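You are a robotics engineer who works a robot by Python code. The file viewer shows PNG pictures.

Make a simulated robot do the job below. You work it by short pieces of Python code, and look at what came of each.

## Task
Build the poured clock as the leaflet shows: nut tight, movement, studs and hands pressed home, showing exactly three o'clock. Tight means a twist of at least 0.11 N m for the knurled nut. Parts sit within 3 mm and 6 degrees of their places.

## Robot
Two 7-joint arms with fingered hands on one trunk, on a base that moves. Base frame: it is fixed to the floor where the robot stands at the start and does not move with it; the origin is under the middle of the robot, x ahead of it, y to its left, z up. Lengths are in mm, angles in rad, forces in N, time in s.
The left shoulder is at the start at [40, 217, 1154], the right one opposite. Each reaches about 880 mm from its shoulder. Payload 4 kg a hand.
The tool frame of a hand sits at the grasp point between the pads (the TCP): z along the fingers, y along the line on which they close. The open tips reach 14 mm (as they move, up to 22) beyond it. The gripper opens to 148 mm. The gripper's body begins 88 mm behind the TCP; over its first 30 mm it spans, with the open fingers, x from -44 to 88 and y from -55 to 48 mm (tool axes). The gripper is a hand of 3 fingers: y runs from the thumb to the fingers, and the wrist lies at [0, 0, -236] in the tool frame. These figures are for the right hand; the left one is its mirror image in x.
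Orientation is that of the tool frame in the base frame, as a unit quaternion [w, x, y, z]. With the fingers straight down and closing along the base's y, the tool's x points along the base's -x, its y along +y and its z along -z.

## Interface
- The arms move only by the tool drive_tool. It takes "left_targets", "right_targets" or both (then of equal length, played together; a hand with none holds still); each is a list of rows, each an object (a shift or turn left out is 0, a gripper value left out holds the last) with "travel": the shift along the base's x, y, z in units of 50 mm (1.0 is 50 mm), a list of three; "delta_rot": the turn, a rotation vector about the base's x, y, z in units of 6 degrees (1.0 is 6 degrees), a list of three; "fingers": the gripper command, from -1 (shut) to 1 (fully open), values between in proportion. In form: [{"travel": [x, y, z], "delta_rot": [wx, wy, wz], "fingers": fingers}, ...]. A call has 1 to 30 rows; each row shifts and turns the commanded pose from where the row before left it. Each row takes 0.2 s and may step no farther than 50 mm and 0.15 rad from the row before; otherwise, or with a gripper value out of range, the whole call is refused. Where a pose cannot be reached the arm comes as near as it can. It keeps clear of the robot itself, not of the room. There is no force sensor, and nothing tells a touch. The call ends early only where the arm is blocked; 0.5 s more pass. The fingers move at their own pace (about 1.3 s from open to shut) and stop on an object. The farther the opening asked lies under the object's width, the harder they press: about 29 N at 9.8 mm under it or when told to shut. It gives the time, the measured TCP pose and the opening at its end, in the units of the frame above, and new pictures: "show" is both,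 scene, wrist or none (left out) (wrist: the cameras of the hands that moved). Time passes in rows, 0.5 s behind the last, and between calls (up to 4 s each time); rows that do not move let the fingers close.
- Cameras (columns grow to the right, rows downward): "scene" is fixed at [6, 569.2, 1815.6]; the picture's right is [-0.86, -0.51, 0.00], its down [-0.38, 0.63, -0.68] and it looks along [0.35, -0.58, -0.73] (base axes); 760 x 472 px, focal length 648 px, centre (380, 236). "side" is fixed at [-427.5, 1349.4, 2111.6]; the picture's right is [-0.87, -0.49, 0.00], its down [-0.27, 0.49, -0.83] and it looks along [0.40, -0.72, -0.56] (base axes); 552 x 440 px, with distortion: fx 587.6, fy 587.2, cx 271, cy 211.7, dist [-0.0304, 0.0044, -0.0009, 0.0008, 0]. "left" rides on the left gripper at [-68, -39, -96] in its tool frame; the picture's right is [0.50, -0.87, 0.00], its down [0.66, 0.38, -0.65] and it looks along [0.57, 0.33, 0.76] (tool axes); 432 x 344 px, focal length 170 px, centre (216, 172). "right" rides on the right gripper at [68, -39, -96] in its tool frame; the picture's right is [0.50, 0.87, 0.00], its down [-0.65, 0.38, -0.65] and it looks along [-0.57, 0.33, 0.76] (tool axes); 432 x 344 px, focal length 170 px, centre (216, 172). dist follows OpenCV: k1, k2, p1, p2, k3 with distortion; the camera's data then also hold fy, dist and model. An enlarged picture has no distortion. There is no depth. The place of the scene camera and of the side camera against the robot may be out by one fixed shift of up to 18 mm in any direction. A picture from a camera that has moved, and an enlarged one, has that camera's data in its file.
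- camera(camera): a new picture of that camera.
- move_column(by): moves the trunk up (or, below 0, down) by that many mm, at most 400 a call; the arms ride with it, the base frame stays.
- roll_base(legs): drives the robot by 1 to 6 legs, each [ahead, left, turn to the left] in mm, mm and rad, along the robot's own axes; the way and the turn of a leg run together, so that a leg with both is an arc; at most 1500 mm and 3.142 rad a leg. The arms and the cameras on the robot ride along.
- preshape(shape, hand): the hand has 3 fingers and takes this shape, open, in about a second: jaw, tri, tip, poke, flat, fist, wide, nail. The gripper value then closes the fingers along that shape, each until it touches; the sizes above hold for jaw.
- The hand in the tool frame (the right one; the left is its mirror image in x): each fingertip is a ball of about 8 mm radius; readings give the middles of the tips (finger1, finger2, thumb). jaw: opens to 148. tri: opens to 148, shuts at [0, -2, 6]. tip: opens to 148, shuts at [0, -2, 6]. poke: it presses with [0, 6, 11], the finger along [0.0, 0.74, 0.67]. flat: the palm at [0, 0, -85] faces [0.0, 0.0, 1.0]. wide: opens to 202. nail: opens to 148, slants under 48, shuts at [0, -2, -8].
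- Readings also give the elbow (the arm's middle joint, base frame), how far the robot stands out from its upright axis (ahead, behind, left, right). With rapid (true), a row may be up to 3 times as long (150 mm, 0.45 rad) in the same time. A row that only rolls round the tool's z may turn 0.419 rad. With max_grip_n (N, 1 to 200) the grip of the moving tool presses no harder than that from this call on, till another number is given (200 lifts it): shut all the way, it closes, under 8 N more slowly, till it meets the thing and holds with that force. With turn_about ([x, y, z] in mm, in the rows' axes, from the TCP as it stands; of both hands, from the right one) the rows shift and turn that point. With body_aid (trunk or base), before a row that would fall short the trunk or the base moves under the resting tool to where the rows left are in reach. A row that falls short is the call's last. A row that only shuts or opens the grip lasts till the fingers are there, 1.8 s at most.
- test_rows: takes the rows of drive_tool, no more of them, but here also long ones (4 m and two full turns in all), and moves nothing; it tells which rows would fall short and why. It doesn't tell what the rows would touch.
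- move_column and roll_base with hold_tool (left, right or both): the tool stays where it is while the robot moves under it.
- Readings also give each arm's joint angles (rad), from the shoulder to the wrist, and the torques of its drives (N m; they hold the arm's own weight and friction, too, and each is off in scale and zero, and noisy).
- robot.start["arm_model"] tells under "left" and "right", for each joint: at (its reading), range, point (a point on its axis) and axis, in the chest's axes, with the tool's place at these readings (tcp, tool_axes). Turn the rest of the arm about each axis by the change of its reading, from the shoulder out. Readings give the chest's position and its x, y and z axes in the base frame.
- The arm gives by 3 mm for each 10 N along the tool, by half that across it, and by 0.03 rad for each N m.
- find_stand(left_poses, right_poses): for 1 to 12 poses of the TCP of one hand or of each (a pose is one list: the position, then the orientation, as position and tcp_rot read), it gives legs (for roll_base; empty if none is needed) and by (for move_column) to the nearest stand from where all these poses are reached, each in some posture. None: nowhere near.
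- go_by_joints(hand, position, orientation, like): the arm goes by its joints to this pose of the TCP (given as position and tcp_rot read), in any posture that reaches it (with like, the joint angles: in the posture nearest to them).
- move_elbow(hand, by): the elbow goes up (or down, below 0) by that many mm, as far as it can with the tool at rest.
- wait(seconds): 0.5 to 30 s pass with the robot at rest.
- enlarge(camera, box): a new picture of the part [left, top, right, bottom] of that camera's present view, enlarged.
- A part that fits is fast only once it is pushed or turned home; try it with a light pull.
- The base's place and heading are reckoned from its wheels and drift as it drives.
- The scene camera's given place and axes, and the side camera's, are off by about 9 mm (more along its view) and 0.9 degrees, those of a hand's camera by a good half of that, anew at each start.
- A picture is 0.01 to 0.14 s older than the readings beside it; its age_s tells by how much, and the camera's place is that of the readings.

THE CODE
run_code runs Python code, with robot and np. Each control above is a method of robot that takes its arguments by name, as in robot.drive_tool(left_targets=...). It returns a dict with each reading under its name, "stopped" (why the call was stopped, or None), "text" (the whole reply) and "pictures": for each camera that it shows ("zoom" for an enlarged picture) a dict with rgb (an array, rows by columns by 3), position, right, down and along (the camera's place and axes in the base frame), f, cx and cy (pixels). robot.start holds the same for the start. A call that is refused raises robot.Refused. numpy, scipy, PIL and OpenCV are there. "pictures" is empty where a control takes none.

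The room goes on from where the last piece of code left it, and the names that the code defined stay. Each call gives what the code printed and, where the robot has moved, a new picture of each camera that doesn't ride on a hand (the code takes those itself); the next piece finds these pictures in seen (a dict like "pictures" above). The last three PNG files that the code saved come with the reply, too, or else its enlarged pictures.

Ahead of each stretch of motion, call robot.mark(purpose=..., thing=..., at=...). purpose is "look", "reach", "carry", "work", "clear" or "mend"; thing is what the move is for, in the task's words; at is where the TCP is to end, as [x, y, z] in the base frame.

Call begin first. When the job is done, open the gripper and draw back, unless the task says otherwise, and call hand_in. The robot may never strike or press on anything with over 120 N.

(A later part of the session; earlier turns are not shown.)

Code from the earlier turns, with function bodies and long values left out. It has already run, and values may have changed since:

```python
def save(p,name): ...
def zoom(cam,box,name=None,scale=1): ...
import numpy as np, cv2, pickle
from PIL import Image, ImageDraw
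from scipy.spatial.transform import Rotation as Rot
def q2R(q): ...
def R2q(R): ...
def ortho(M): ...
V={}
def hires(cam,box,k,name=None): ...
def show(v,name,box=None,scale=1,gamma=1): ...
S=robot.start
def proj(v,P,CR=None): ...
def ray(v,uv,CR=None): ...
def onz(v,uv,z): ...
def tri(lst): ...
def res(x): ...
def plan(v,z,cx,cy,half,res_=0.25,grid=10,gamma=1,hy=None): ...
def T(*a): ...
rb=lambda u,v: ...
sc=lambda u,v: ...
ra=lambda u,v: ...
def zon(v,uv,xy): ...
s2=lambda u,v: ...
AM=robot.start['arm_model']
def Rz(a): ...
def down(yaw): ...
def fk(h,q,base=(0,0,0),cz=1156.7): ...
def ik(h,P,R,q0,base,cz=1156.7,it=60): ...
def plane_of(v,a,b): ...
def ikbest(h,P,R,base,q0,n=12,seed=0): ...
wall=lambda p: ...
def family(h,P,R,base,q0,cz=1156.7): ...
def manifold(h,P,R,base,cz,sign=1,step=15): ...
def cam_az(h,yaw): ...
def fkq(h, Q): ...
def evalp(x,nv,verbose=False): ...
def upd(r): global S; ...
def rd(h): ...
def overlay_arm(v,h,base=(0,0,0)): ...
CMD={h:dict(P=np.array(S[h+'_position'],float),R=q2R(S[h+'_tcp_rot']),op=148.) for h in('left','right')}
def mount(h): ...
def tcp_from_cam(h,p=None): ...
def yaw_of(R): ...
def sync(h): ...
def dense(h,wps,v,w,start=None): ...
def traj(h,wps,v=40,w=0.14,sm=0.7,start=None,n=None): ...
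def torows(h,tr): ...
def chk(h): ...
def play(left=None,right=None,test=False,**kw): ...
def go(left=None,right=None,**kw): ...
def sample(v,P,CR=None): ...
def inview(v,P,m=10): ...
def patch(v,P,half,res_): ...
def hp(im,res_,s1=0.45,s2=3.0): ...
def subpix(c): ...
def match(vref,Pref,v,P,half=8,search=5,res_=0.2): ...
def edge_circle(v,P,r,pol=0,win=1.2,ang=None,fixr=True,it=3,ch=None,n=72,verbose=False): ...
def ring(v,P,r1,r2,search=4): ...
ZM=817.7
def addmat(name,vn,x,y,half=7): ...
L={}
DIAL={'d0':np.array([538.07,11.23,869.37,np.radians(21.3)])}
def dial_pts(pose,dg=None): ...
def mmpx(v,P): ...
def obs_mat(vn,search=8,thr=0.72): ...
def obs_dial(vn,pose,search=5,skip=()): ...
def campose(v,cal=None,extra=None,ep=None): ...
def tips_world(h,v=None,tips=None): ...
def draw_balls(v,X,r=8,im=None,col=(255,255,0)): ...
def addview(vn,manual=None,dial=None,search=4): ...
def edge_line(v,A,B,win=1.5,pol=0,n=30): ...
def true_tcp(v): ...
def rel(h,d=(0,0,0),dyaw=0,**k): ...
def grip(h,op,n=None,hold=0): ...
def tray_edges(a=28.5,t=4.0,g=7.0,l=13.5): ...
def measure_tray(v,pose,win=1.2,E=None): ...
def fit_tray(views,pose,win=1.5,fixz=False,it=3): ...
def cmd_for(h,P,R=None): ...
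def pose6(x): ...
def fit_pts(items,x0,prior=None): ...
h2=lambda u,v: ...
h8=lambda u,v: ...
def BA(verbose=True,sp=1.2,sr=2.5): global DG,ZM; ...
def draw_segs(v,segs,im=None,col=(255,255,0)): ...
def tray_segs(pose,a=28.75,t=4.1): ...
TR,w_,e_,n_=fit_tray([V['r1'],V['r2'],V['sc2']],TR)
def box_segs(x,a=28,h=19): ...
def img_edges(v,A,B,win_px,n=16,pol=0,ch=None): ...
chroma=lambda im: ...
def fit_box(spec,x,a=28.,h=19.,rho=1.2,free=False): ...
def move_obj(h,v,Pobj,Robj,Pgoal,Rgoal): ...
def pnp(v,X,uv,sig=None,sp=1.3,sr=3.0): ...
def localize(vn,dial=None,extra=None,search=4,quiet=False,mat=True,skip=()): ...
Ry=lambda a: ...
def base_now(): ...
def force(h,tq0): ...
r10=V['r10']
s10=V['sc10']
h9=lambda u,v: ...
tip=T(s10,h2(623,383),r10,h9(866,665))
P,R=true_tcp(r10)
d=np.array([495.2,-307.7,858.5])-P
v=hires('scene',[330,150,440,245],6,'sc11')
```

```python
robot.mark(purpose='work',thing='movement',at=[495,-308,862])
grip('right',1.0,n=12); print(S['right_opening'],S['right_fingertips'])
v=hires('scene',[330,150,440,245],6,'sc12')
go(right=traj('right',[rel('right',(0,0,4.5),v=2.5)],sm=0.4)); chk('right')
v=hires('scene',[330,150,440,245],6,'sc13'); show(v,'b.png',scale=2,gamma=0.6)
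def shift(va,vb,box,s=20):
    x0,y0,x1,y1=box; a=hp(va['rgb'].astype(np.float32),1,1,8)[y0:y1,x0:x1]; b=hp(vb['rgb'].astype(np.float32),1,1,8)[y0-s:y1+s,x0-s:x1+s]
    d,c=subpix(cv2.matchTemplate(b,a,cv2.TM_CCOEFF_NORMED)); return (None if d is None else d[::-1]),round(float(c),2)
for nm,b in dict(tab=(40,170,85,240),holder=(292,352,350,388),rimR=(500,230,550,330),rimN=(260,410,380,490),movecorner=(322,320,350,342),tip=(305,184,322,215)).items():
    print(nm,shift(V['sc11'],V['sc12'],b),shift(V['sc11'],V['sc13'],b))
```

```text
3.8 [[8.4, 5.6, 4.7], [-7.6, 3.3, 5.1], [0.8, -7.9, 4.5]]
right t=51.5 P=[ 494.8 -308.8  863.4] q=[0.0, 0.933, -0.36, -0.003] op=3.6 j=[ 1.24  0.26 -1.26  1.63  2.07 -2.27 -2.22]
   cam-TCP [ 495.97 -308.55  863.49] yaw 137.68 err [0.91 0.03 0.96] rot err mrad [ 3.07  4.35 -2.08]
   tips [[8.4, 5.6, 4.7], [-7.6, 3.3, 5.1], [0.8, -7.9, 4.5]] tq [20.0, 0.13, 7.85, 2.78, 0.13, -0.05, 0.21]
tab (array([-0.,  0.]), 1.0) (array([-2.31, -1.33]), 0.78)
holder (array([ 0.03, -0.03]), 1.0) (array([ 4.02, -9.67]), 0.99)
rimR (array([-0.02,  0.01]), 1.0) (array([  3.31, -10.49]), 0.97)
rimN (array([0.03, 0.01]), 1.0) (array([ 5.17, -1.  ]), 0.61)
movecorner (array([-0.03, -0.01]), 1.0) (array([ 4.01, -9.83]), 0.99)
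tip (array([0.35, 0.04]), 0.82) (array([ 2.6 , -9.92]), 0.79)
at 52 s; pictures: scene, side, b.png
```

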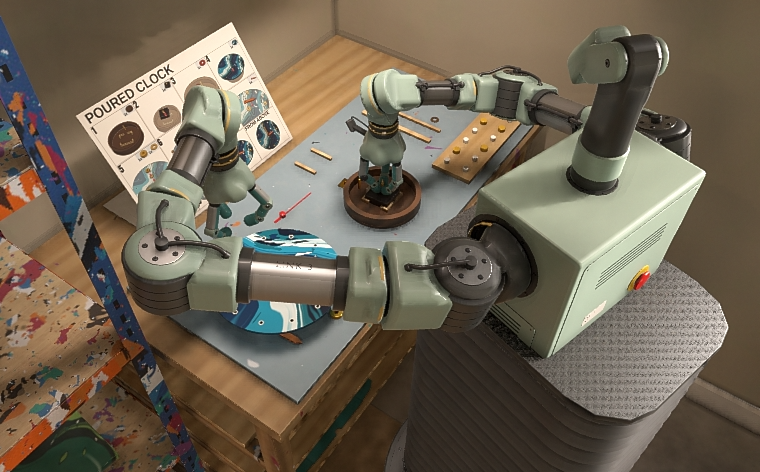

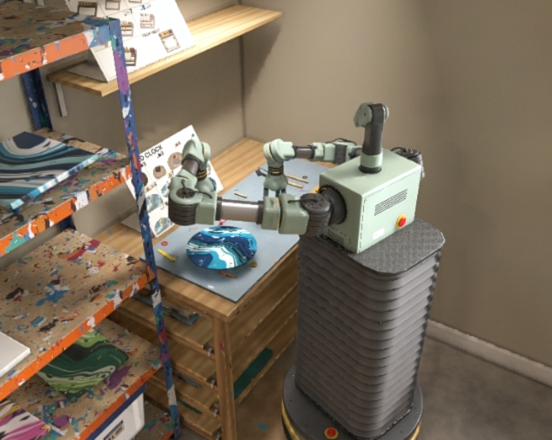

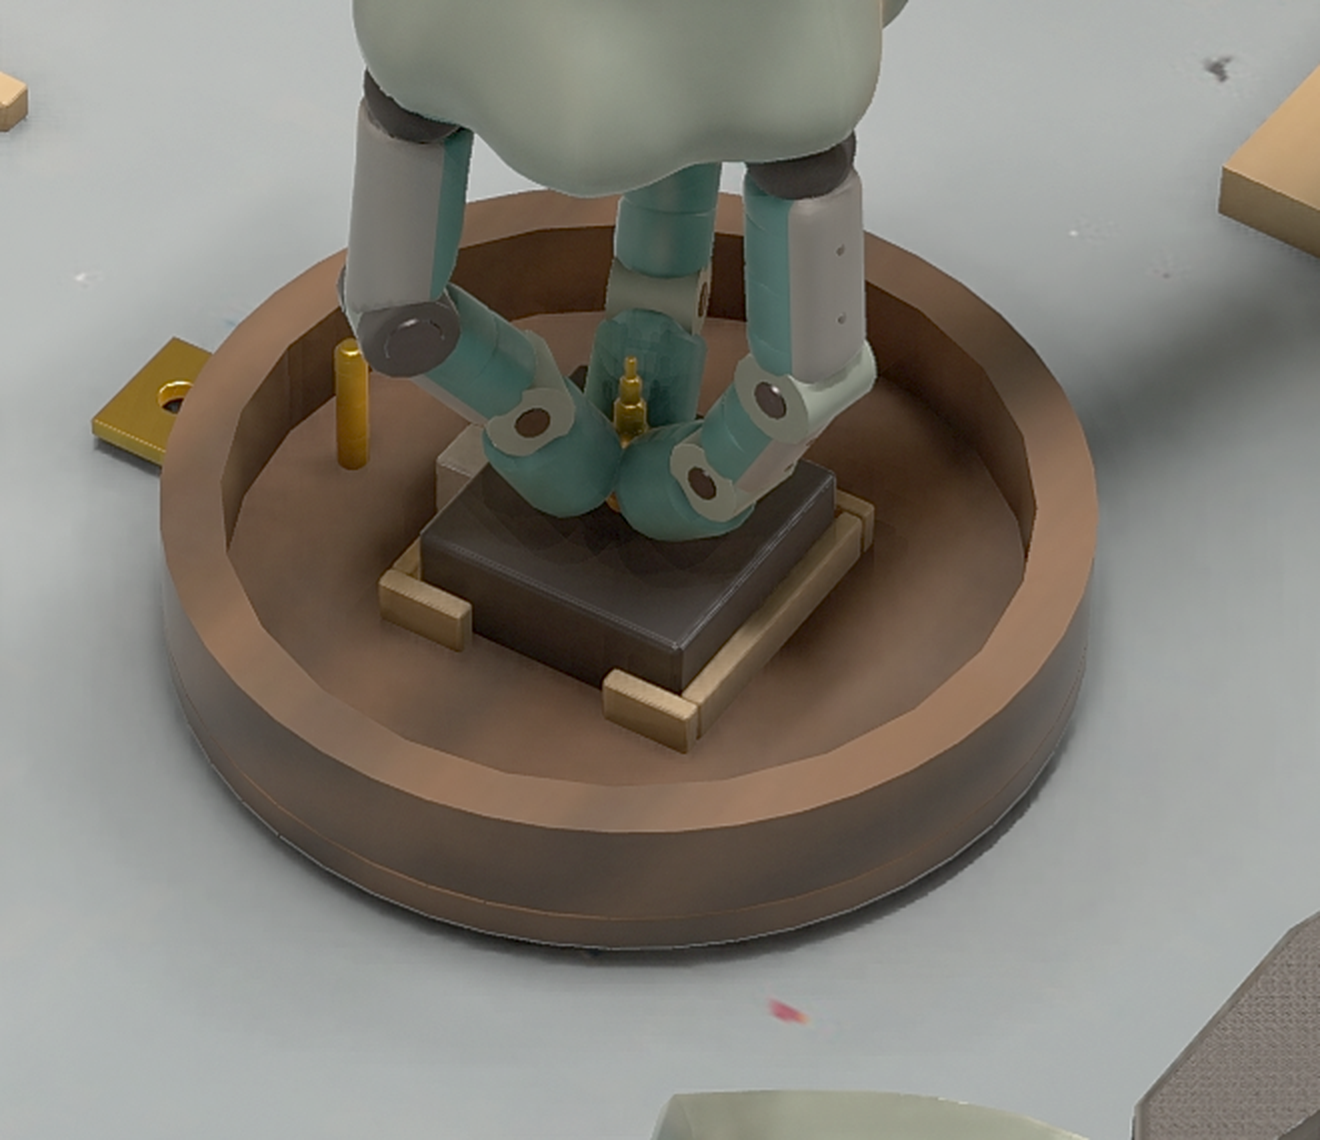

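```python
def dial_grip_pose(c,az,phi,u0,w0,flip=False):
    """TCP pose at the rim: az azimuth of the hand seen from the dial's centre, tilt phi; (u0,w0) TCP inward of rim / above the top face"""
    o=np.array([np.cos(np.radians(az)),np.sin(np.radians(az)),0]); ph=np.radians(phi)
    z=-o*np.sin(ph)+np.array([0,0,-np.cos(ph)]); y=o*np.cos(ph)+np.array([0,0,-np.sin(ph)])
    if flip: y=-y
    return np.array(c)+o*(125-u0)+[0,0,w0],np.array([np.cross(y,z),y,z]).T
bn=base_now(); print(bn,fk('right',S['right_joint angles'],bn,1156.5)[0],S['right_position'],fk('left',S['left_joint angles'],bn,1156.5)[0],S['left_position'])
def scan(h,P,R,q0):
    out=[]; rg=np.array(AM[h]['range'])
    for j3 in(-2.2,-1.9,-1.6,-1.3,-1.0):
        q=np.array(q0,float);q[2]=j3
        for _ in range(80):
            p,r,pts,axs=fk(h,q,bn,1156.5); e=np.r_[(P-p)/300,Rot.from_matrix(R@r.T).as_rotvec()]
            if np.linalg.norm(e)<1e-4: break
            J=np.vstack([np.cross(axs,p-pts).T/300,axs.T]); J[:,2]=0
            dq=J.T@np.linalg.solve(J@J.T+1e-4*np.eye(6),e); dq*=min(1,0.2/np.abs(dq).max()); q=q+dq
        if np.linalg.norm(e)<1e-3: out.append((np.minimum(q-rg[:,0],rg[:,1]-q).min(),q,pts[3]))
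    return max(out,key=lambda a:a[0]) if out else None
c0=DIAL['d0'][:3]; c1=np.array([495,-308,850.])
for az in(75,90,105):
    for nm,c,da in(('pick',c0,0),('place',c1,-23)):
        for h,a in(('left',az),('right',az-180)):
            P,R=dial_grip_pose(c,a+da,42,12,-3)
            print(az,nm,h,scan(h,P,R,S[h+'_joint angles']))
```

```text
(44, -113, -0.357) [ 492.01 -312.18  865.21] [494.8, -308.8, 863.4] [596.03  27.98 987.63] [599.5, 29.6, 989.4]
75 pick left (np.float64(0.9586521046081244), array([ 0.78,  1.38, -1.  ,  1.55, -1.39,  1.49, -1.96]), array([ 354.31,  379.52, 1097.89]))
75 pick right (np.float64(-0.06818276614184349), array([ 0.87,  0.06, -1.  ,  1.67,  1.63, -1.62, -3.07]), array([ 279.99, -430.17,  933.1 ]))
75 place left (np.float64(0.9747871932930336), array([ 1.18,  0.57, -1.3 ,  1.31, -1.65,  1.53, -1.74]), array([ 500.66,  133.02, 1040.06]))
75 place right (np.float64(-0.19398146089215285), array([ 0.81,  0.92, -1.  ,  2.03,  1.72, -1.17, -3.2 ]), array([  83.11, -653.66, 1001.08]))
90 pick left (np.float64(0.6922767263717147), array([ 0.9 ,  1.57, -1.3 ,  1.82, -1.16,  1.03, -1.64]), array([ 309.69,  408.79, 1143.02]))
90 pick right (np.float64(-0.47832173377974163), array([ 0.99, -0.02, -1.  ,  1.32,  1.9 , -1.68, -3.48]), array([ 311.74, -411.42,  970.1 ]))
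90 place left (np.float64(0.8505444061097374), array([ 0.94,  0.68, -1.  ,  1.66, -1.92,  1.46, -1.28]), array([466.14, 183.88, 989.37]))
90 place right (np.float64(-0.5942308870685302), array([ 0.9 ,  0.82, -1.  ,  1.74,  2.07, -1.37, -3.6 ]), array([ 123.66, -642.1 , 1002.94]))
105 pick left (np.float64(0.43353852034200324), array([ 0.77,  1.72, -1.3 ,  2.08, -1.16,  0.61, -1.23]), array([ 274.36,  422.23, 1176.74]))
105 pick right (np.float64(-0.8933706299209669), array([ 1.14, -0.2 , -1.  ,  0.8 ,  2.12, -1.85, -3.9 ]), array([ 347.32, -354.69, 1024.16]))
105 place left (np.float64(0.5535707953643765), array([ 0.84,  0.78, -1.  ,  1.96, -2.11,  1.27, -0.76]), array([445.37, 222.46, 981.73]))
105 place right (np.float64(-0.8437027298767212), array([ 1.  ,  0.67, -1.  ,  1.41,  2.3 , -1.68, -3.85]), array([ 181.09, -615.3 , 1005.71]))
at 52 s; pictures: none, as the robot has not moved
```

```python
robot.mark(purpose='clear',thing='movement',at=[480,-460,950])
P0=CMD['right']['P'].copy(); y=yaw_of(CMD['right']['R'])
tr=traj('right',[dict(P=P0+[0,0,-4.7],v=2.5)],sm=0.4)
st=tr[-1]
tr+=traj('right',[dict(op=30,n=2),dict(P=P0+[0,0,42],v=20,op=40),dict(P=[480,-460,950],R=down(60),op=70)],start=st,sm=0.5)
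go(right=tr); chk('right')
v=hires('right',[0,0,432,260],5,'r14'); show(v,'a.png',gamma=0.6,scale=0.6)
v=hires('scene',[330,150,440,245],6,'sc14'); show(v,'b.png',scale=2,gamma=0.6)
localize('r14',DIAL['d0'])
```

```text
right t=56.5 P=[ 479.  -460.2  952.5] q=[0.003, -0.499, 0.866, 0.003] op=69.4 j=[ 1.54  0.6  -1.42  1.64  2.27 -2.09 -1.22]
   cam-TCP [ 479.43 -459.01  952.13] yaw 59.86 err [-0.57  0.99  2.13] rot err mrad [ 8.01 -1.46 -2.39]
   tips [[37.3, 21.4, 5.8], [-37.5, 21.3, 6.1], [-0.2, -42.0, 5.6]] tq [18.18, 0.05, 6.88, 0.19, 0.08, -0.11, 0.13]
r14 e [ 0.08 -1.11 -0.9   1.29 -0.26  0.23] {'m0': 0.07, 'm1': 0.03, 'm2': 0.01, 'm3': 0.06, 'm4': 0.04, 'm5': 0.05, 'm7': 0.05, 'm8': 0.04, 'm9': 0.22, 'm10': 0.1, 'm11': 0.0, 'm12': 0.05, 'm31': 0.03, 'm34': 0.03, 'm40': 0.03, 'm41': 0.03, 'm42': 0.01, 'm50': 0.01}
at 56 s; pictures: scene, side, a.png, b.png
```

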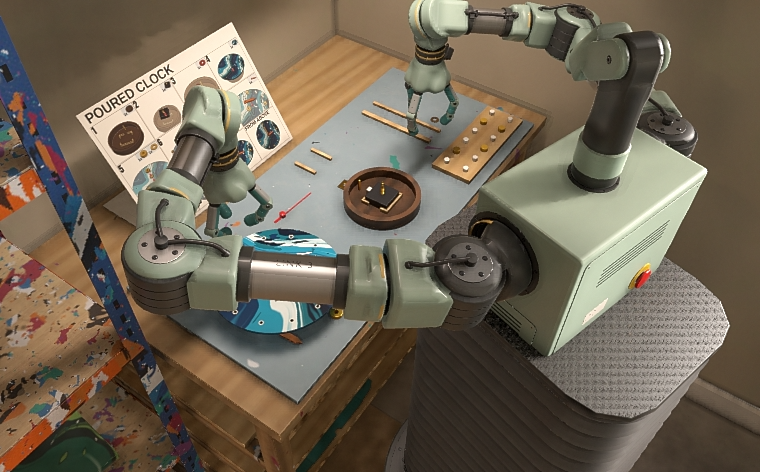

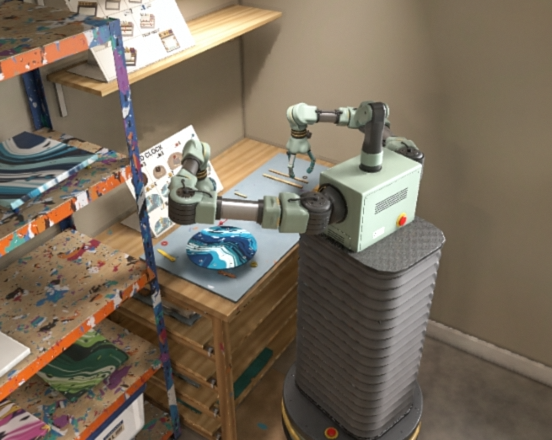

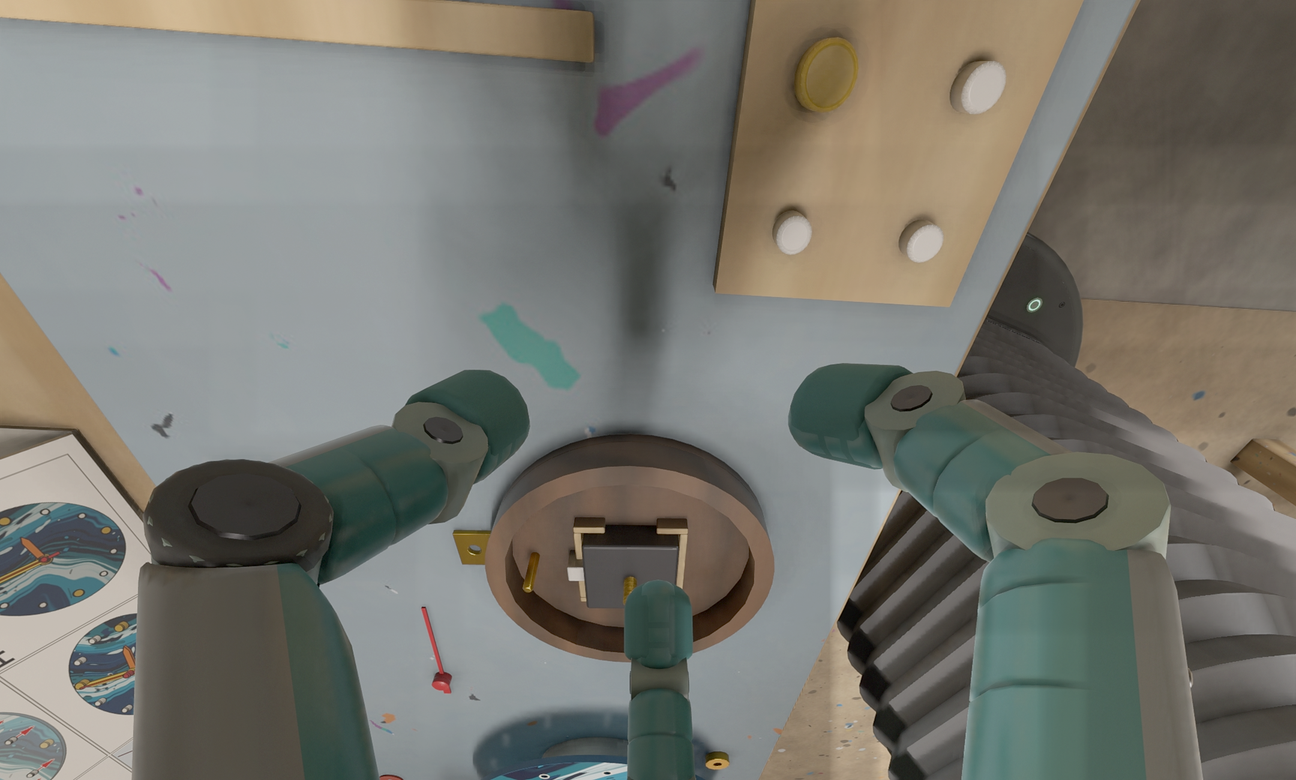

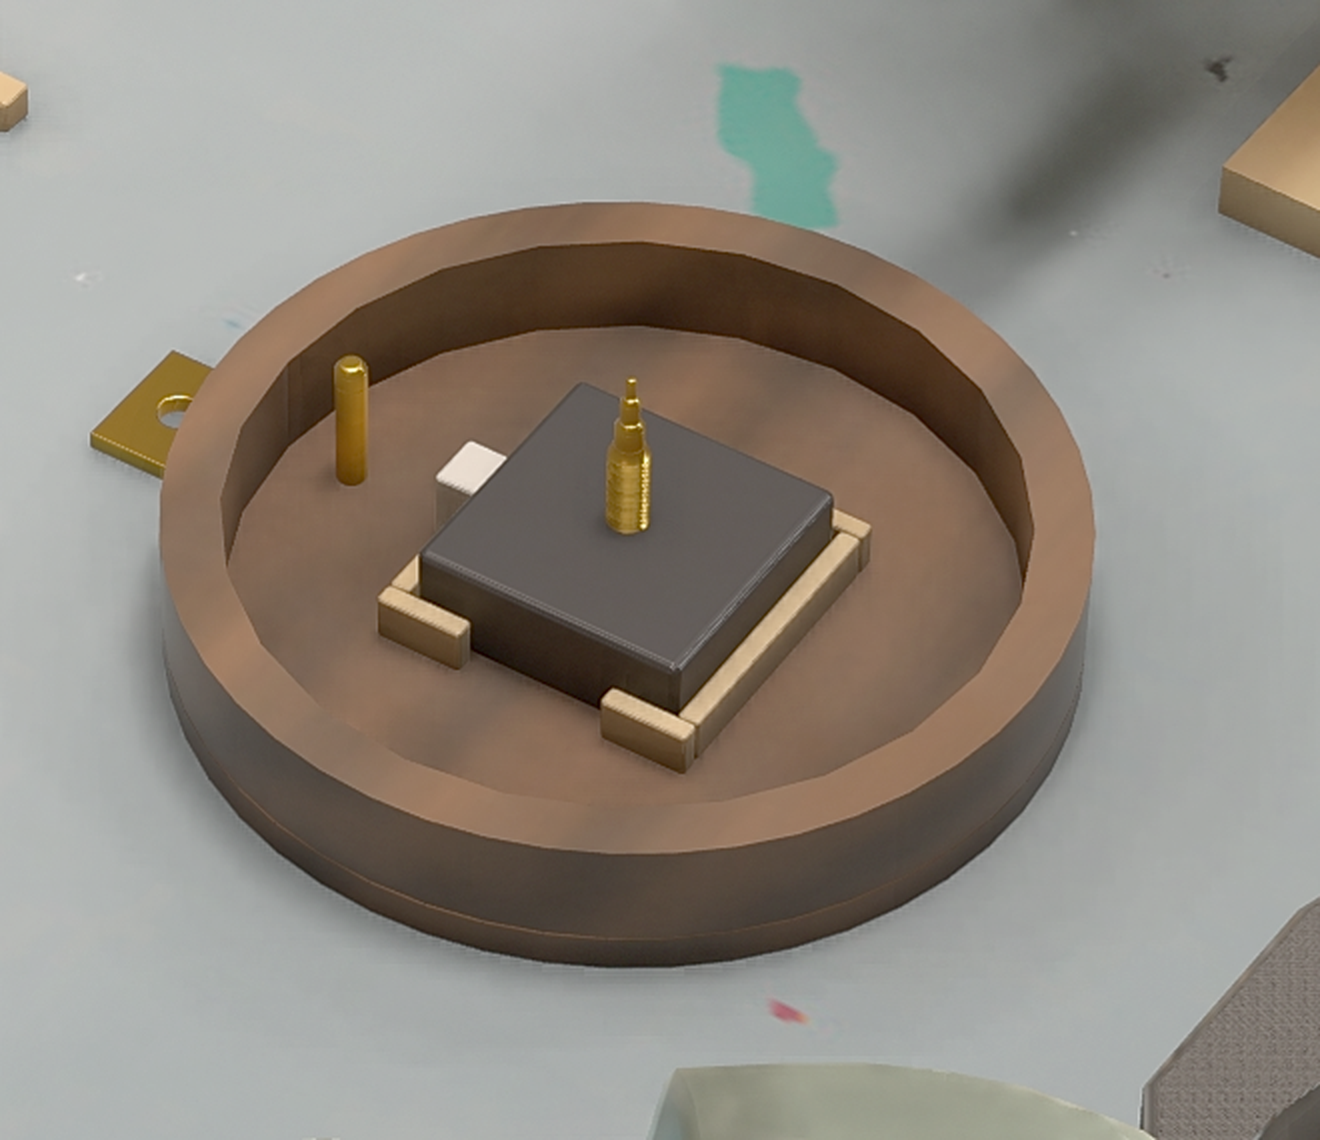

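```python
s14=V['sc14']; r14=V['r14']
TR1,w_,e_,n_=fit_tray([s14,r14],[495,-308.5,TR[2],np.radians(-2)],win=1.5,fixz=True); print(TR1[:3],np.degrees(TR1[3]),w_,e_,n_)
print('tip',zon(s14,h2(631,380),TR1[:2]),'pin',T(s14,h2(351,364),r14,(526.5/.6,589/.6)))
print('rim',edge_circle(r14,np.r_[TR1[:2],843.5],85,fixr=False,win=2,ang=np.arange(-20,200,3)),edge_circle(s14,np.r_[TR1[:2],843.5],85,fixr=False,win=2,ang=np.arange(-150,30,3)))
for vn in('sc1','r1'):
    Q=onz(V[vn],proj(V[vn],[768,47,ZM+2.5]),ZM+2.5)
    red=lambda im:im[...,0]-im[...,2]
    print(vn,edge_circle(V[vn],Q,12.5,pol=-1,ch=red,fixr=False,win=3,it=4),edge_circle(V[vn],Q,4.5,pol=1,ch=red,fixr=False,win=2.5,it=4))
sc_full=dict(V['sc1']); foot=onz(V['sc1'],(210/.8,545/.8),ZM-6); print('foot',foot)
C,d=ray(V['sc1'],((77-120)*6,(117-130)*6)); n=np.array([np.sin(np.radians(4)),np.cos(np.radians(4)),0]); print('top',C+d*((foot-C)@n)/(d@n))
```

```text
[ 493.76 -308.76  831.17] -1.6365267219575412 [ 0.34 -0.21] 0.13235019724603297 [8, 16]
tip [ 493.73 -308.77  876.66] pin [ 554.24 -310.85  849.57]
rim (array([ 493.72, -309.02,  843.5 ]), np.float64(84.90133255509673), 0.07333411423409754, np.float64(0.8243243243243243)) (array([ 493.69, -308.67,  843.5 ]), np.float64(84.95810625920572), 0.07943772717490183, np.float64(0.9166666666666666))
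sc1 (array([768.72,  47.48, 816.19]), np.float64(12.998430491532211), 0.07275946452167927, np.float64(0.9166666666666666)) (array([768.72,  47.5 , 816.19]), np.float64(4.397613645839285), 0.06899011720169494, np.float64(0.9583333333333334))
r1 (array([768.15,  46.83, 816.19]), np.float64(13.121575754606654), 0.1077281172563539, np.float64(0.4583333333333333)) (array([768.19,  46.88, 816.19]), np.float64(4.191250109814407), 0.08896992638803984, np.float64(0.7222222222222222))
foot [822.71  29.15 807.69]
top [ 969.1    18.91 1068.35]
at 56 s; pictures: none, as the robot has not moved
```

```python
RW=np.array([768.7,47.5,ZM+2.5])
P,R=true_tcp(V['l2']); print(P,CMD['left']['P'],tcp_from_cam('left')[0],S['left_position'])
CMD['left']['P']=0.5*(P+np.array(S['left_position'])); CMD['left']['R']=R
robot.mark(purpose='reach',thing='red rubber washer',at=[768.7,47.5,813])
tr=traj('left',[dict(P=[745,45,900],R=down(102),op=37),dict(P=[RW[0],RW[1],ZM+22],R=down(110),v=25)])
go(left=tr); chk('left'); print(S['left_elbow'])
v=hires('left',[0,0,432,285],4,'l15'); show(v,'a.png',gamma=0.7,scale=0.8)
localize('l15',DIAL['d0'])
v=hires('scene',[130,200,240,300],6,'tmp'); show(v,'b.png',gamma=0.7,scale=1.5)
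```

```text
[598.75  29.78 988.83] [598.89  30.   988.3 ] [598.73  29.57 988.1 ] [599.3, 29.7, 989.3]
left t=58.7 P=[770.7  47.8 836.2] q=[0.002, 0.819, -0.574, 0.0] op=35.3 j=[ 1.43  0.65 -1.59  0.8  -2.08  1.69  0.34]
   cam-TCP [768.67  48.74 836.04] yaw 109.97 err [-0.03  1.24  0.35] rot err mrad [-1.48  1.7  -0.48]
   tips [[-22.6, 12.7, -7.9], [21.4, 12.9, -7.9], [-0.1, -25.5, -7.8]] tq [18.7, 1.52, 7.27, 0.88, -0.15, -0.05, -0.18]
[508.7, 162.2, 1114.9]
l15 e [ 2.03  0.14 -0.28 -0.44  0.19  1.52] {'m42': 0.04, 'm50': 0.03}
at 59 s; pictures: scene, side, a.png, b.png
```

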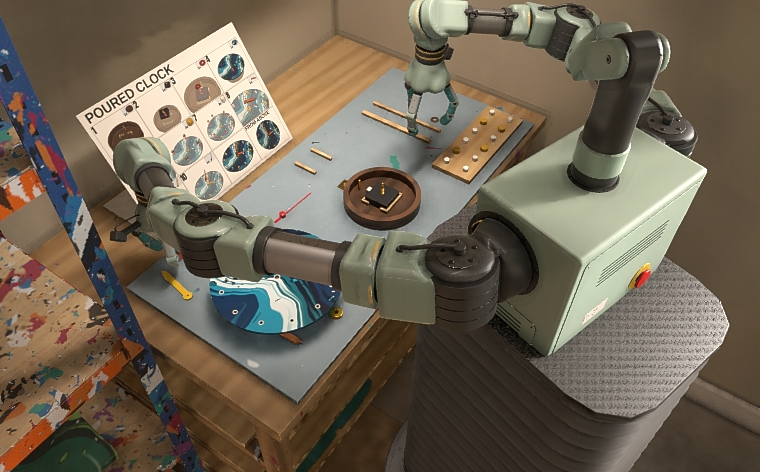

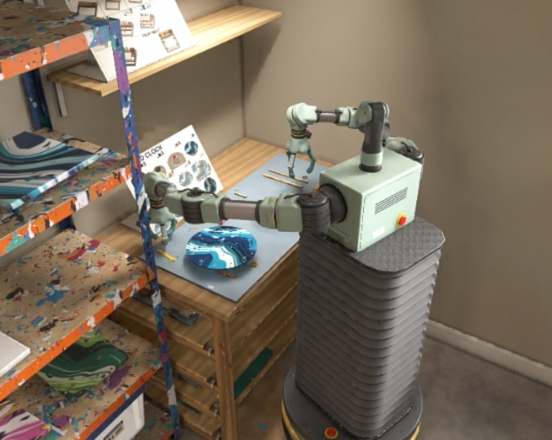

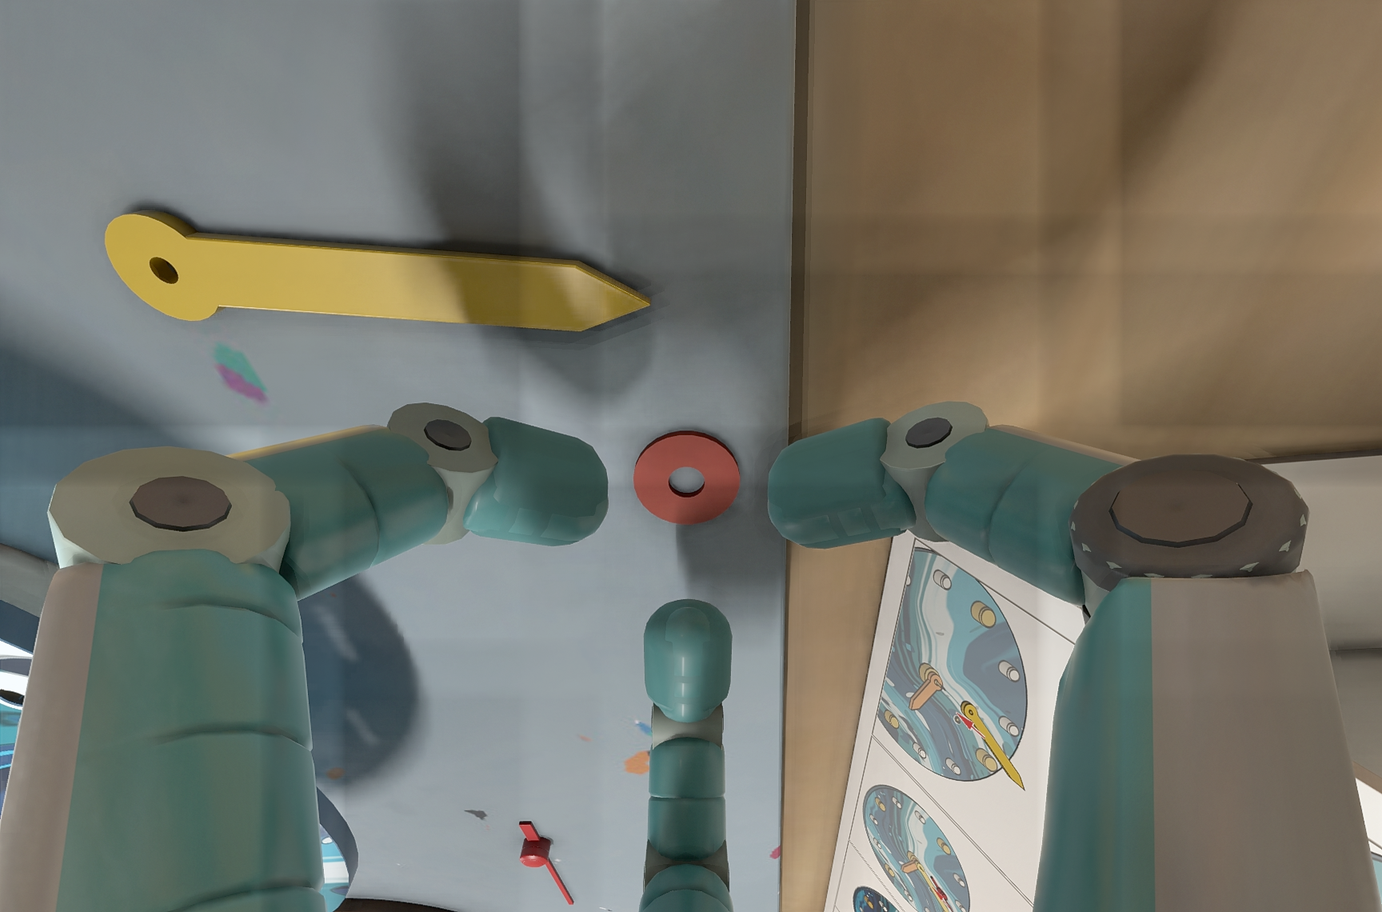

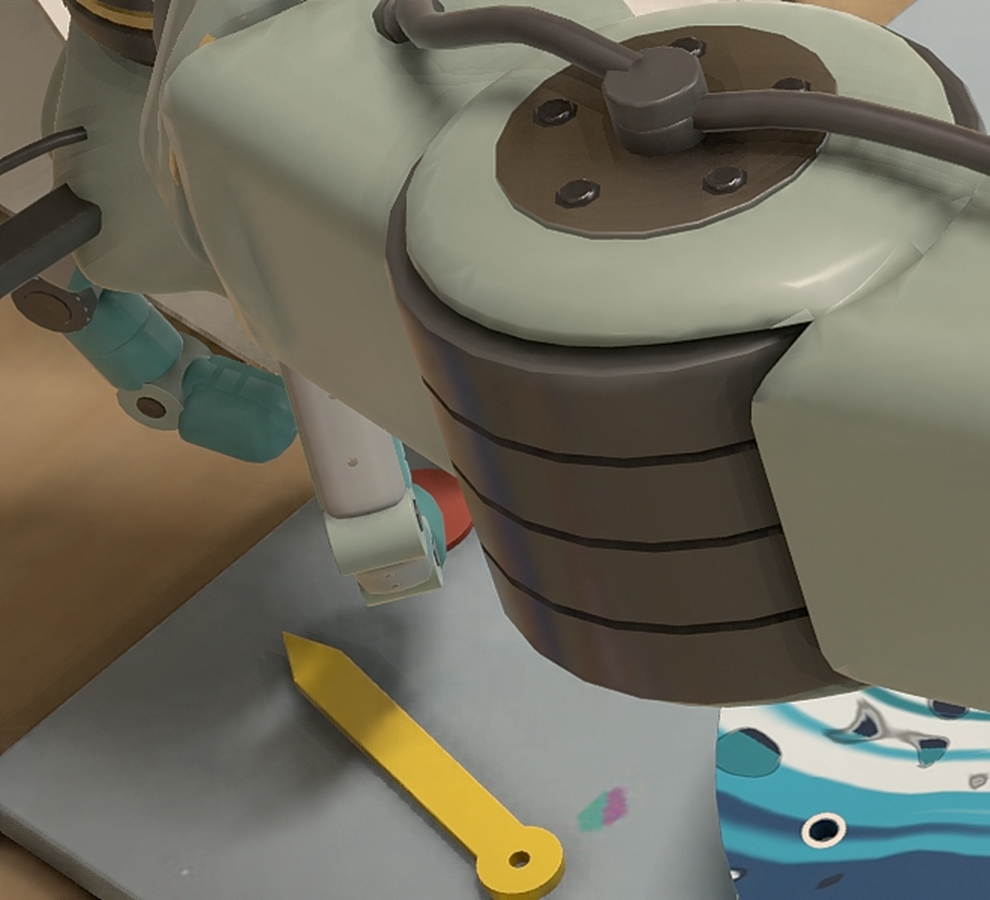

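```python
l15=V['l15']
Pq=onz(V['sc0b'],(384,524),ZM); addmat('m51','sc0b',Pq[0],Pq[1],8)
red=lambda im:im[...,0]-im[...,2]
RW=edge_circle(V['sc1'],RW,12.9,pol=-1,ch=red,fixr=False)[0]
MH=edge_circle(V['sc0b'],onz(V['sc0b'],(339,552),ZM+4),2.0,pol=1,fixr=False,win=1)[0]; print(MH)
Q=edge_circle(l15,onz(l15,(687/.8,478/.8),RW[2]),13,pol=-1,ch=red,fixr=False,win=2,ang=np.arange(170,370,3)); print(Q)
localize('l15',DIAL['d0'],extra={'rw':(RW,proj(l15,Q[0]))})
Q=edge_circle(l15,RW,13,pol=-1,ch=red,fixr=False,win=2,ang=np.arange(170,370,3)); print(Q)
print('minute hole',T(V['sc0b'],(339,552),l15,(164/.8,270/.8)),'tip',T(V['sc0b'],(208,426),l15,(652/.8,302/.8)))
P,R=true_tcp(l15); print(P,R.T@(Q[0]-P))
Image.fromarray(plan(l15,ZM+4,730,80,70,0.125,gamma=0.8)).save('a.png')
```

```text
[681.81 110.2  817.69]
(array([768.86,  47.52, 816.19]), np.float64(12.948354412546701), 0.03375901468561542, np.float64(1.0))
l15 e [ 1.78  0.26 -0.47 -1.86 -1.2   1.74] {'m42': 0.06, 'm50': 0.05, 'm51': 0.11, 'rw': 0.1}
(array([768.8 ,  47.53, 816.19]), np.float64(12.929792660905695), 0.032897102201101626, np.float64(1.0))
minute hole [681.8  110.23 817.84] tip [769.2  89.6 816.9]
[770.68  48.81 835.69] [ 0.5   2.17 19.5 ]
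at 59 s; pictures: a.png
```

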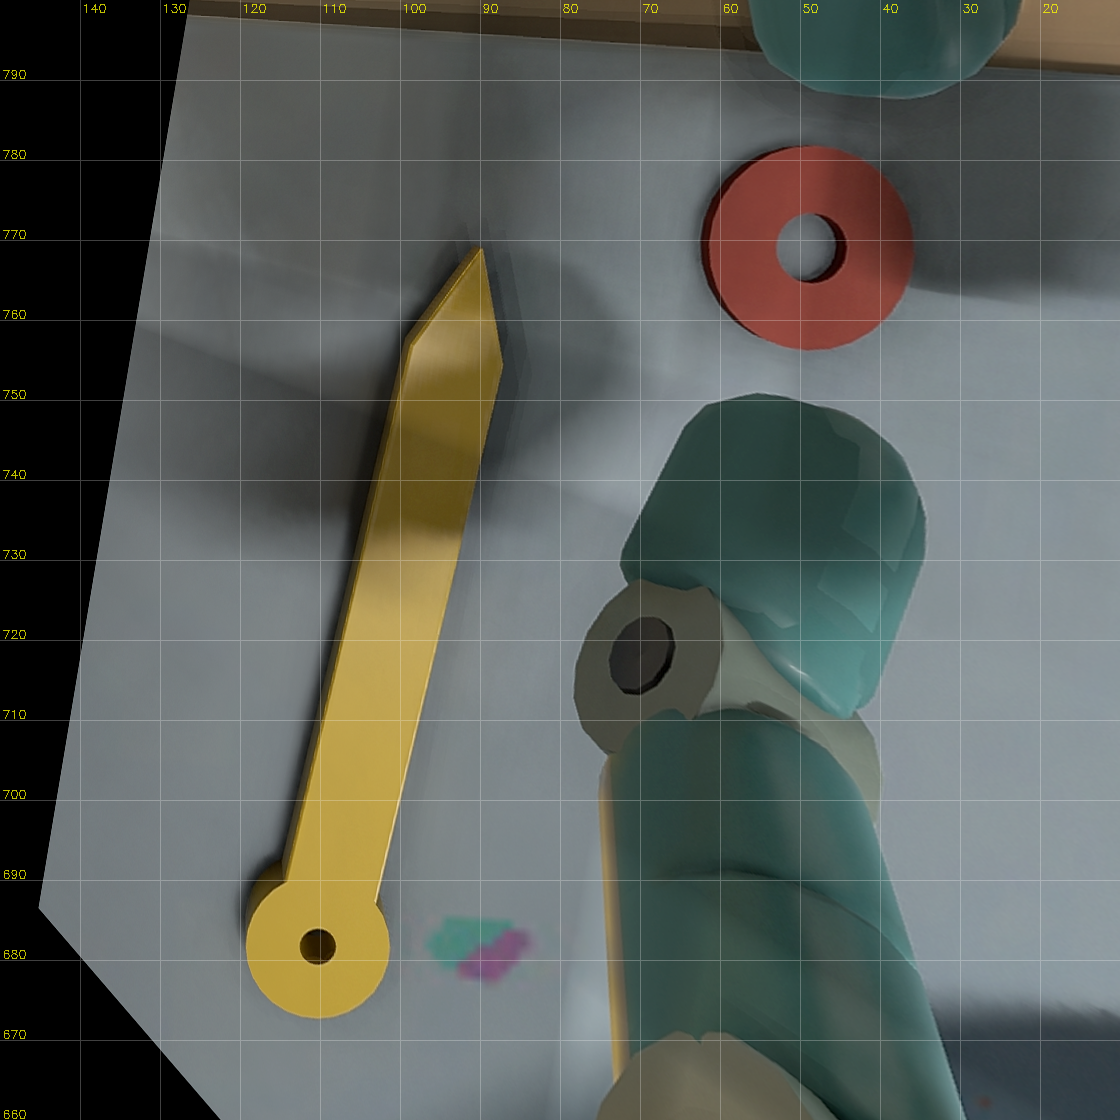

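```python
tq0=np.array(S['left_joint torques'])
d=np.array([-1.2,-1.3,ZM-1.2-P[2]])
go(left=traj('left',[rel('left',d*[1,1,0.6],dyaw=30,w=0.145),rel('left',d,dyaw=30,v=5)],sm=0.5)); chk('left'); print('F',force('left',tq0))
v=hires('left',[0,0,432,285],4,'l16'); show(v,'a.png',box=[560,400,1160,950],gamma=0.7,scale=2)
Q=edge_circle(v,RW,13,pol=-1,ch=red,fixr=False,win=3,ang=np.arange(200,400,3),it=4); print(Q)
localize('l16',DIAL['d0'],extra={'rw':(RW,proj(v,Q[0]))}); print(true_tcp(v)[0])
```

```text
left t=60.8 P=[768.8  45.8 813.3] q=[0.001, 0.939, -0.343, -0.003] op=35.3 j=[ 1.37  0.63 -1.54  0.77 -2.12  1.67  0.86]
   cam-TCP [768.01  47.11 812.94] yaw 139.87 err [0.51 0.91 0.45] rot err mrad [ 3.73  7.07 -2.26]
   tips [[-22.6, 12.7, -7.9], [21.4, 12.9, -7.9], [-0.1, -25.5, -7.8]] tq [18.39, 1.65, 7.06, 1.14, 0.03, -0.01, -0.3]
F [ 2.8  -0.38 -1.07]
(array([767.5 ,  45.9 , 816.19]), np.float64(13.092189432878314), 0.03246970040514681, np.float64(1.0))
l16 e [ 1.37  0.62 -1.11  0.77 -1.36  0.43] {'m40': 0.04, 'm41': 0.0, 'm42': 0.05, 'm43': 0.04, 'rw': 0.0}
[769.53  47.82 811.81]
at 61 s; pictures: scene, side, a.png
```

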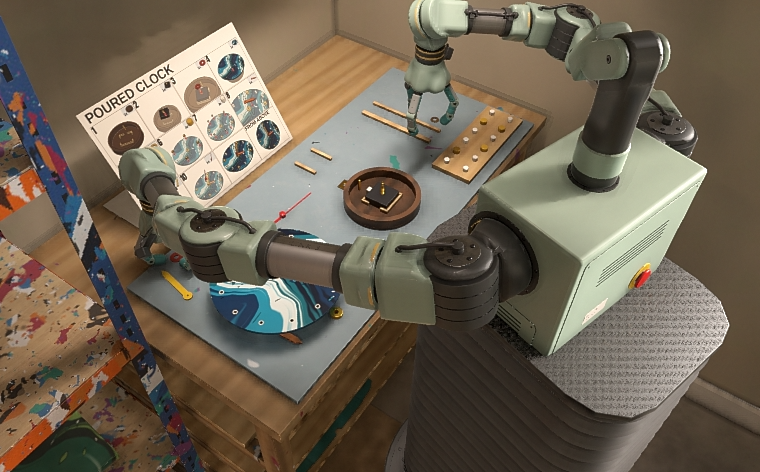

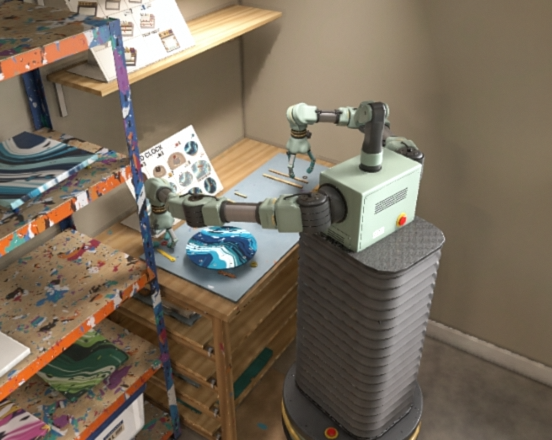

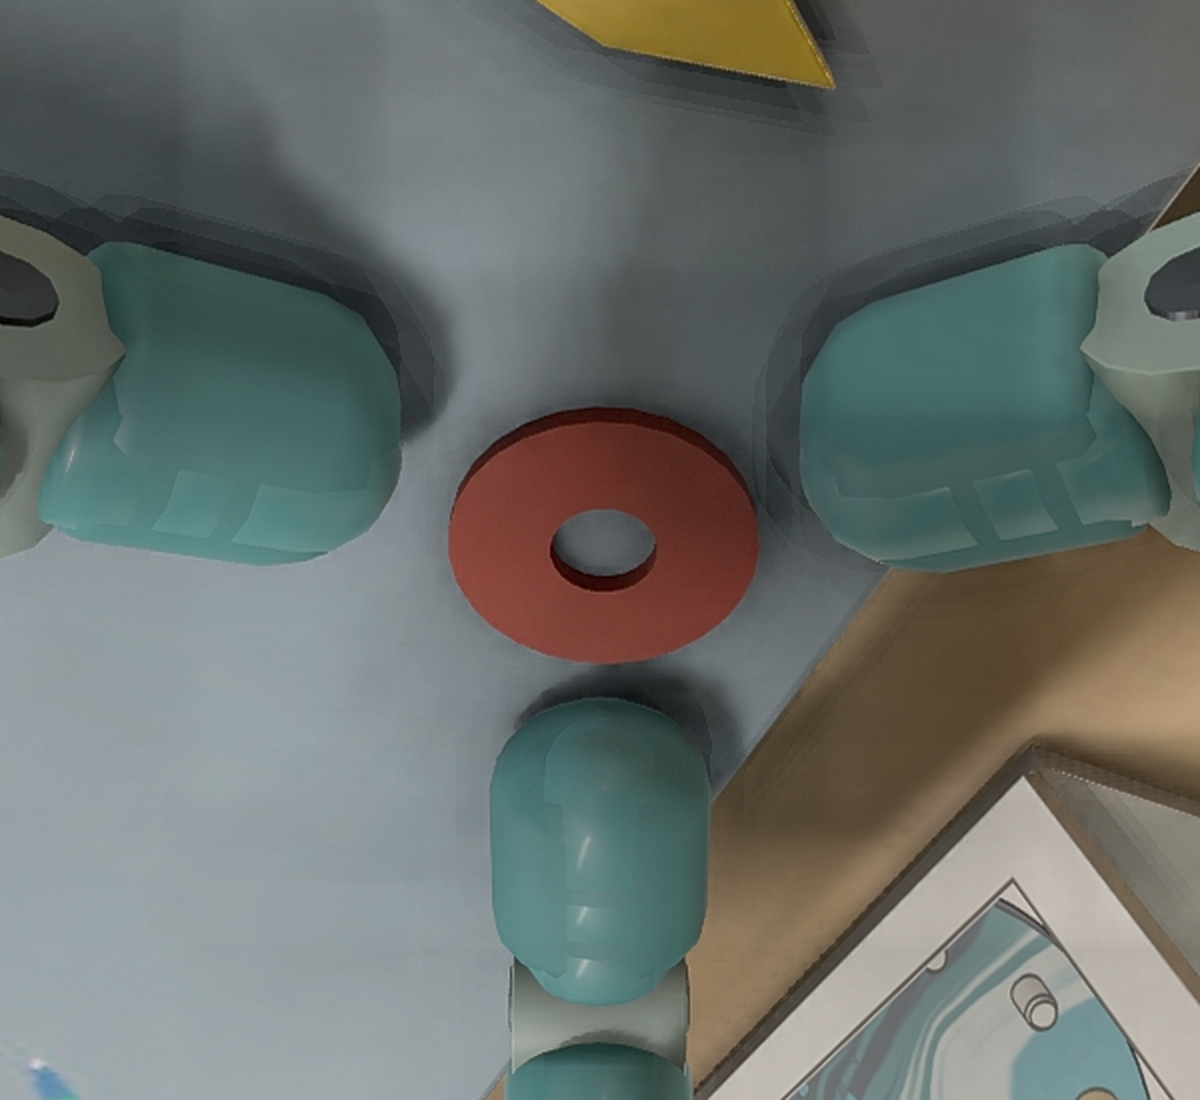

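```python
v=hires('scene',[125,215,225,305],6,'s16'); 
P,R=true_tcp(V['l16']); X=P+np.array(S['left_fingertips'])@R.T
show(draw_balls(v,X),'b.png',box=[0,80,450,450],gamma=0.7,scale=3)
show(draw_balls(V['l16'],X),'a.png',box=[460,400,1260,950],gamma=0.7,scale=1.6)
```

```text
at 61 s; pictures: b.png, a.png
```

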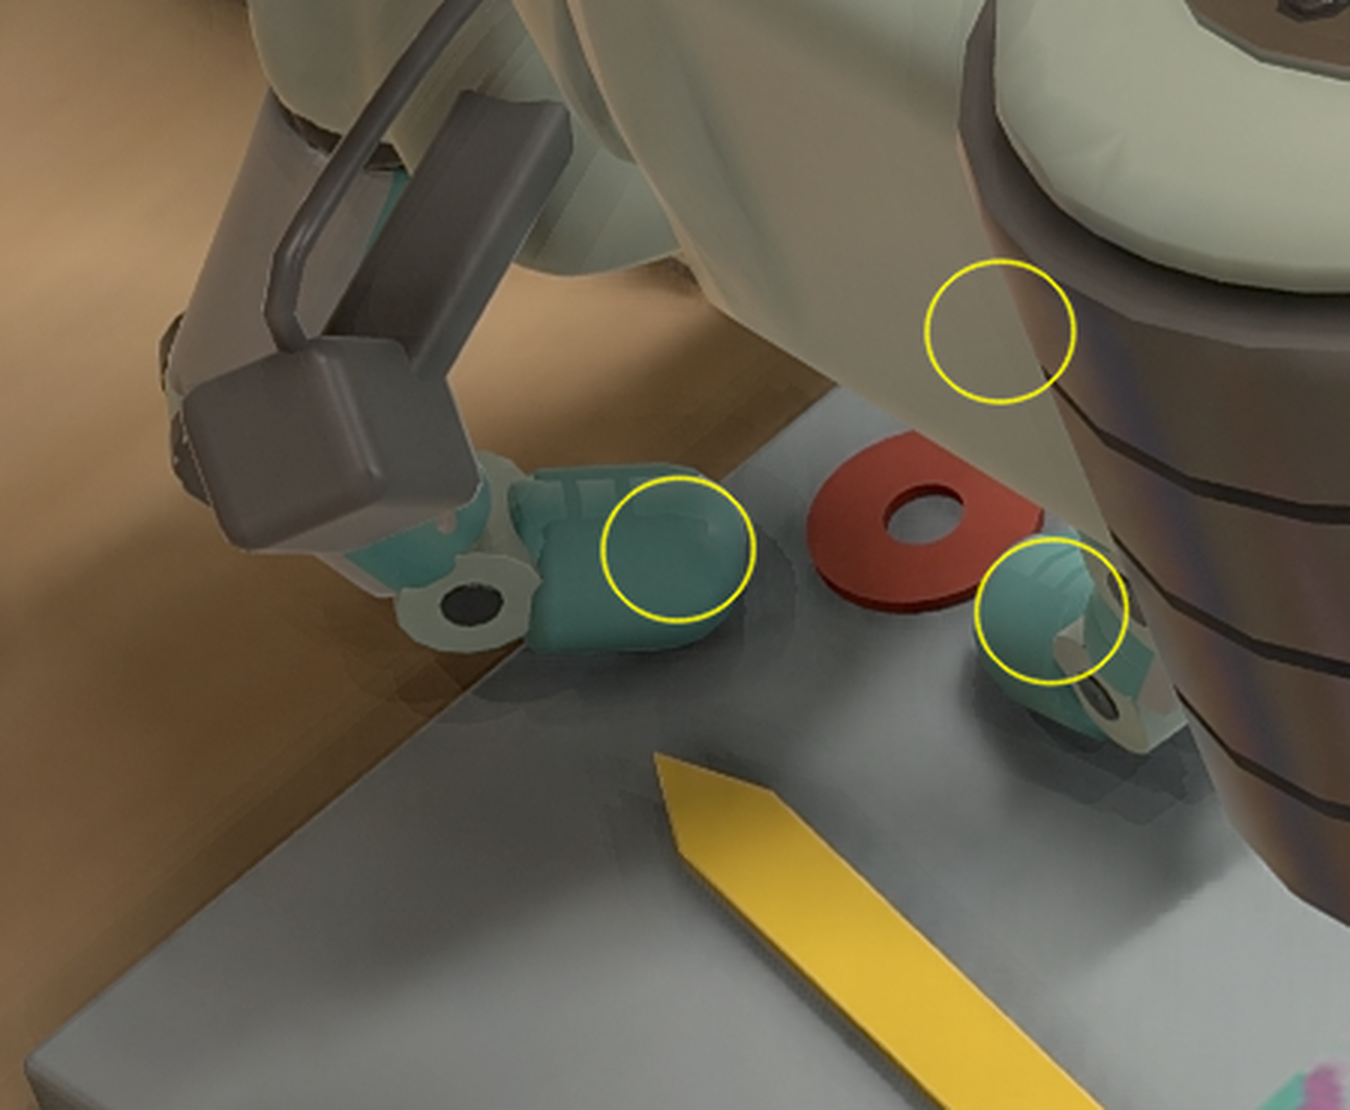

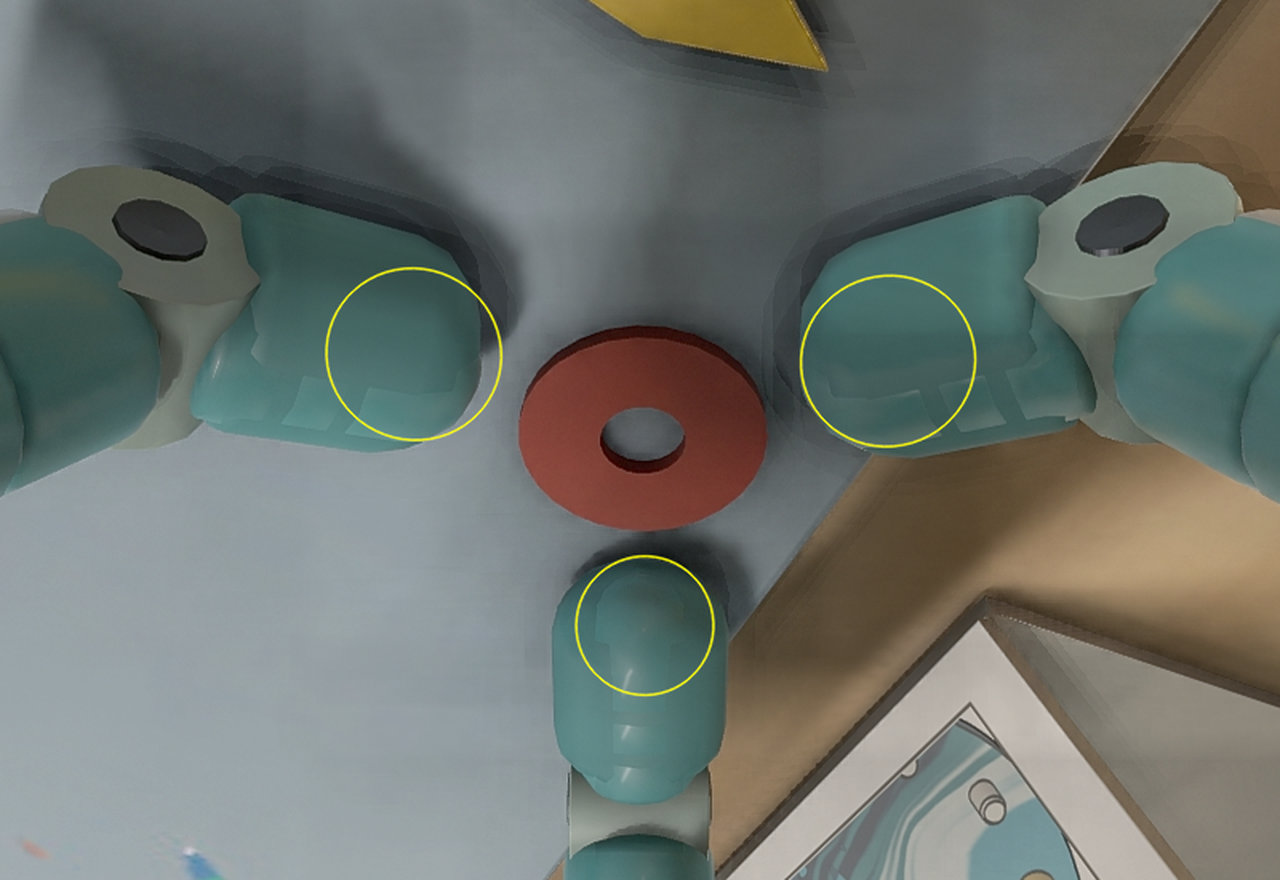

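```python
print('hub',T(V['l16'],(460+1122/1.6,400+225/1.6),V['s16'],(471/3,80+604/3))-[0,0,ZM])
tq0=np.array(S['left_joint torques'])
go(left=traj('left',[rel('left',(0,-0.3,-3),v=2)],sm=0.3)); chk('left'); print('F',force('left',tq0))
v=hires('left',[0,0,432,285],4,'l17'); show(v,'a.png',box=[560,400,1160,950],gamma=0.7,scale=2)
Q=edge_circle(v,RW,13,pol=-1,ch=red,fixr=False,win=3,ang=np.arange(200,400,3),it=4)
localize('l17',DIAL['d0'],extra={'rw':(RW,proj(v,Q[0]))}); print(true_tcp(v)[0])
```

```text
hub [790.29  91.17  17.95]
left t=62.0 P=[769.5  46.6 810.6] q=[0.001, 0.939, -0.343, -0.003] op=36.9 j=[ 1.37  0.63 -1.54  0.76 -2.12  1.66  0.86]
   cam-TCP [767.3   47.33 809.93] yaw 139.84 err [-0.2   1.43  0.44] rot err mrad [ 3.01  5.73 -2.77]
   tips [[-23.5, 12.8, -9.1], [21.4, 13.2, -9.2], [-0.1, -26.0, -9.5]] tq [17.42, 0.75, 5.89, 0.69, -0.04, 0.06, -0.25]
F [-4.54  1.06  4.96]
l17 e [ 2.2  -0.08  0.39 -0.52 -1.04  0.88] {'m40': 0.01, 'm41': 0.01, 'm42': 0.02, 'm43': 0.03, 'rw': 0.0}
[769.65  47.22 810.38]
at 62 s; pictures: scene, side, a.png
```

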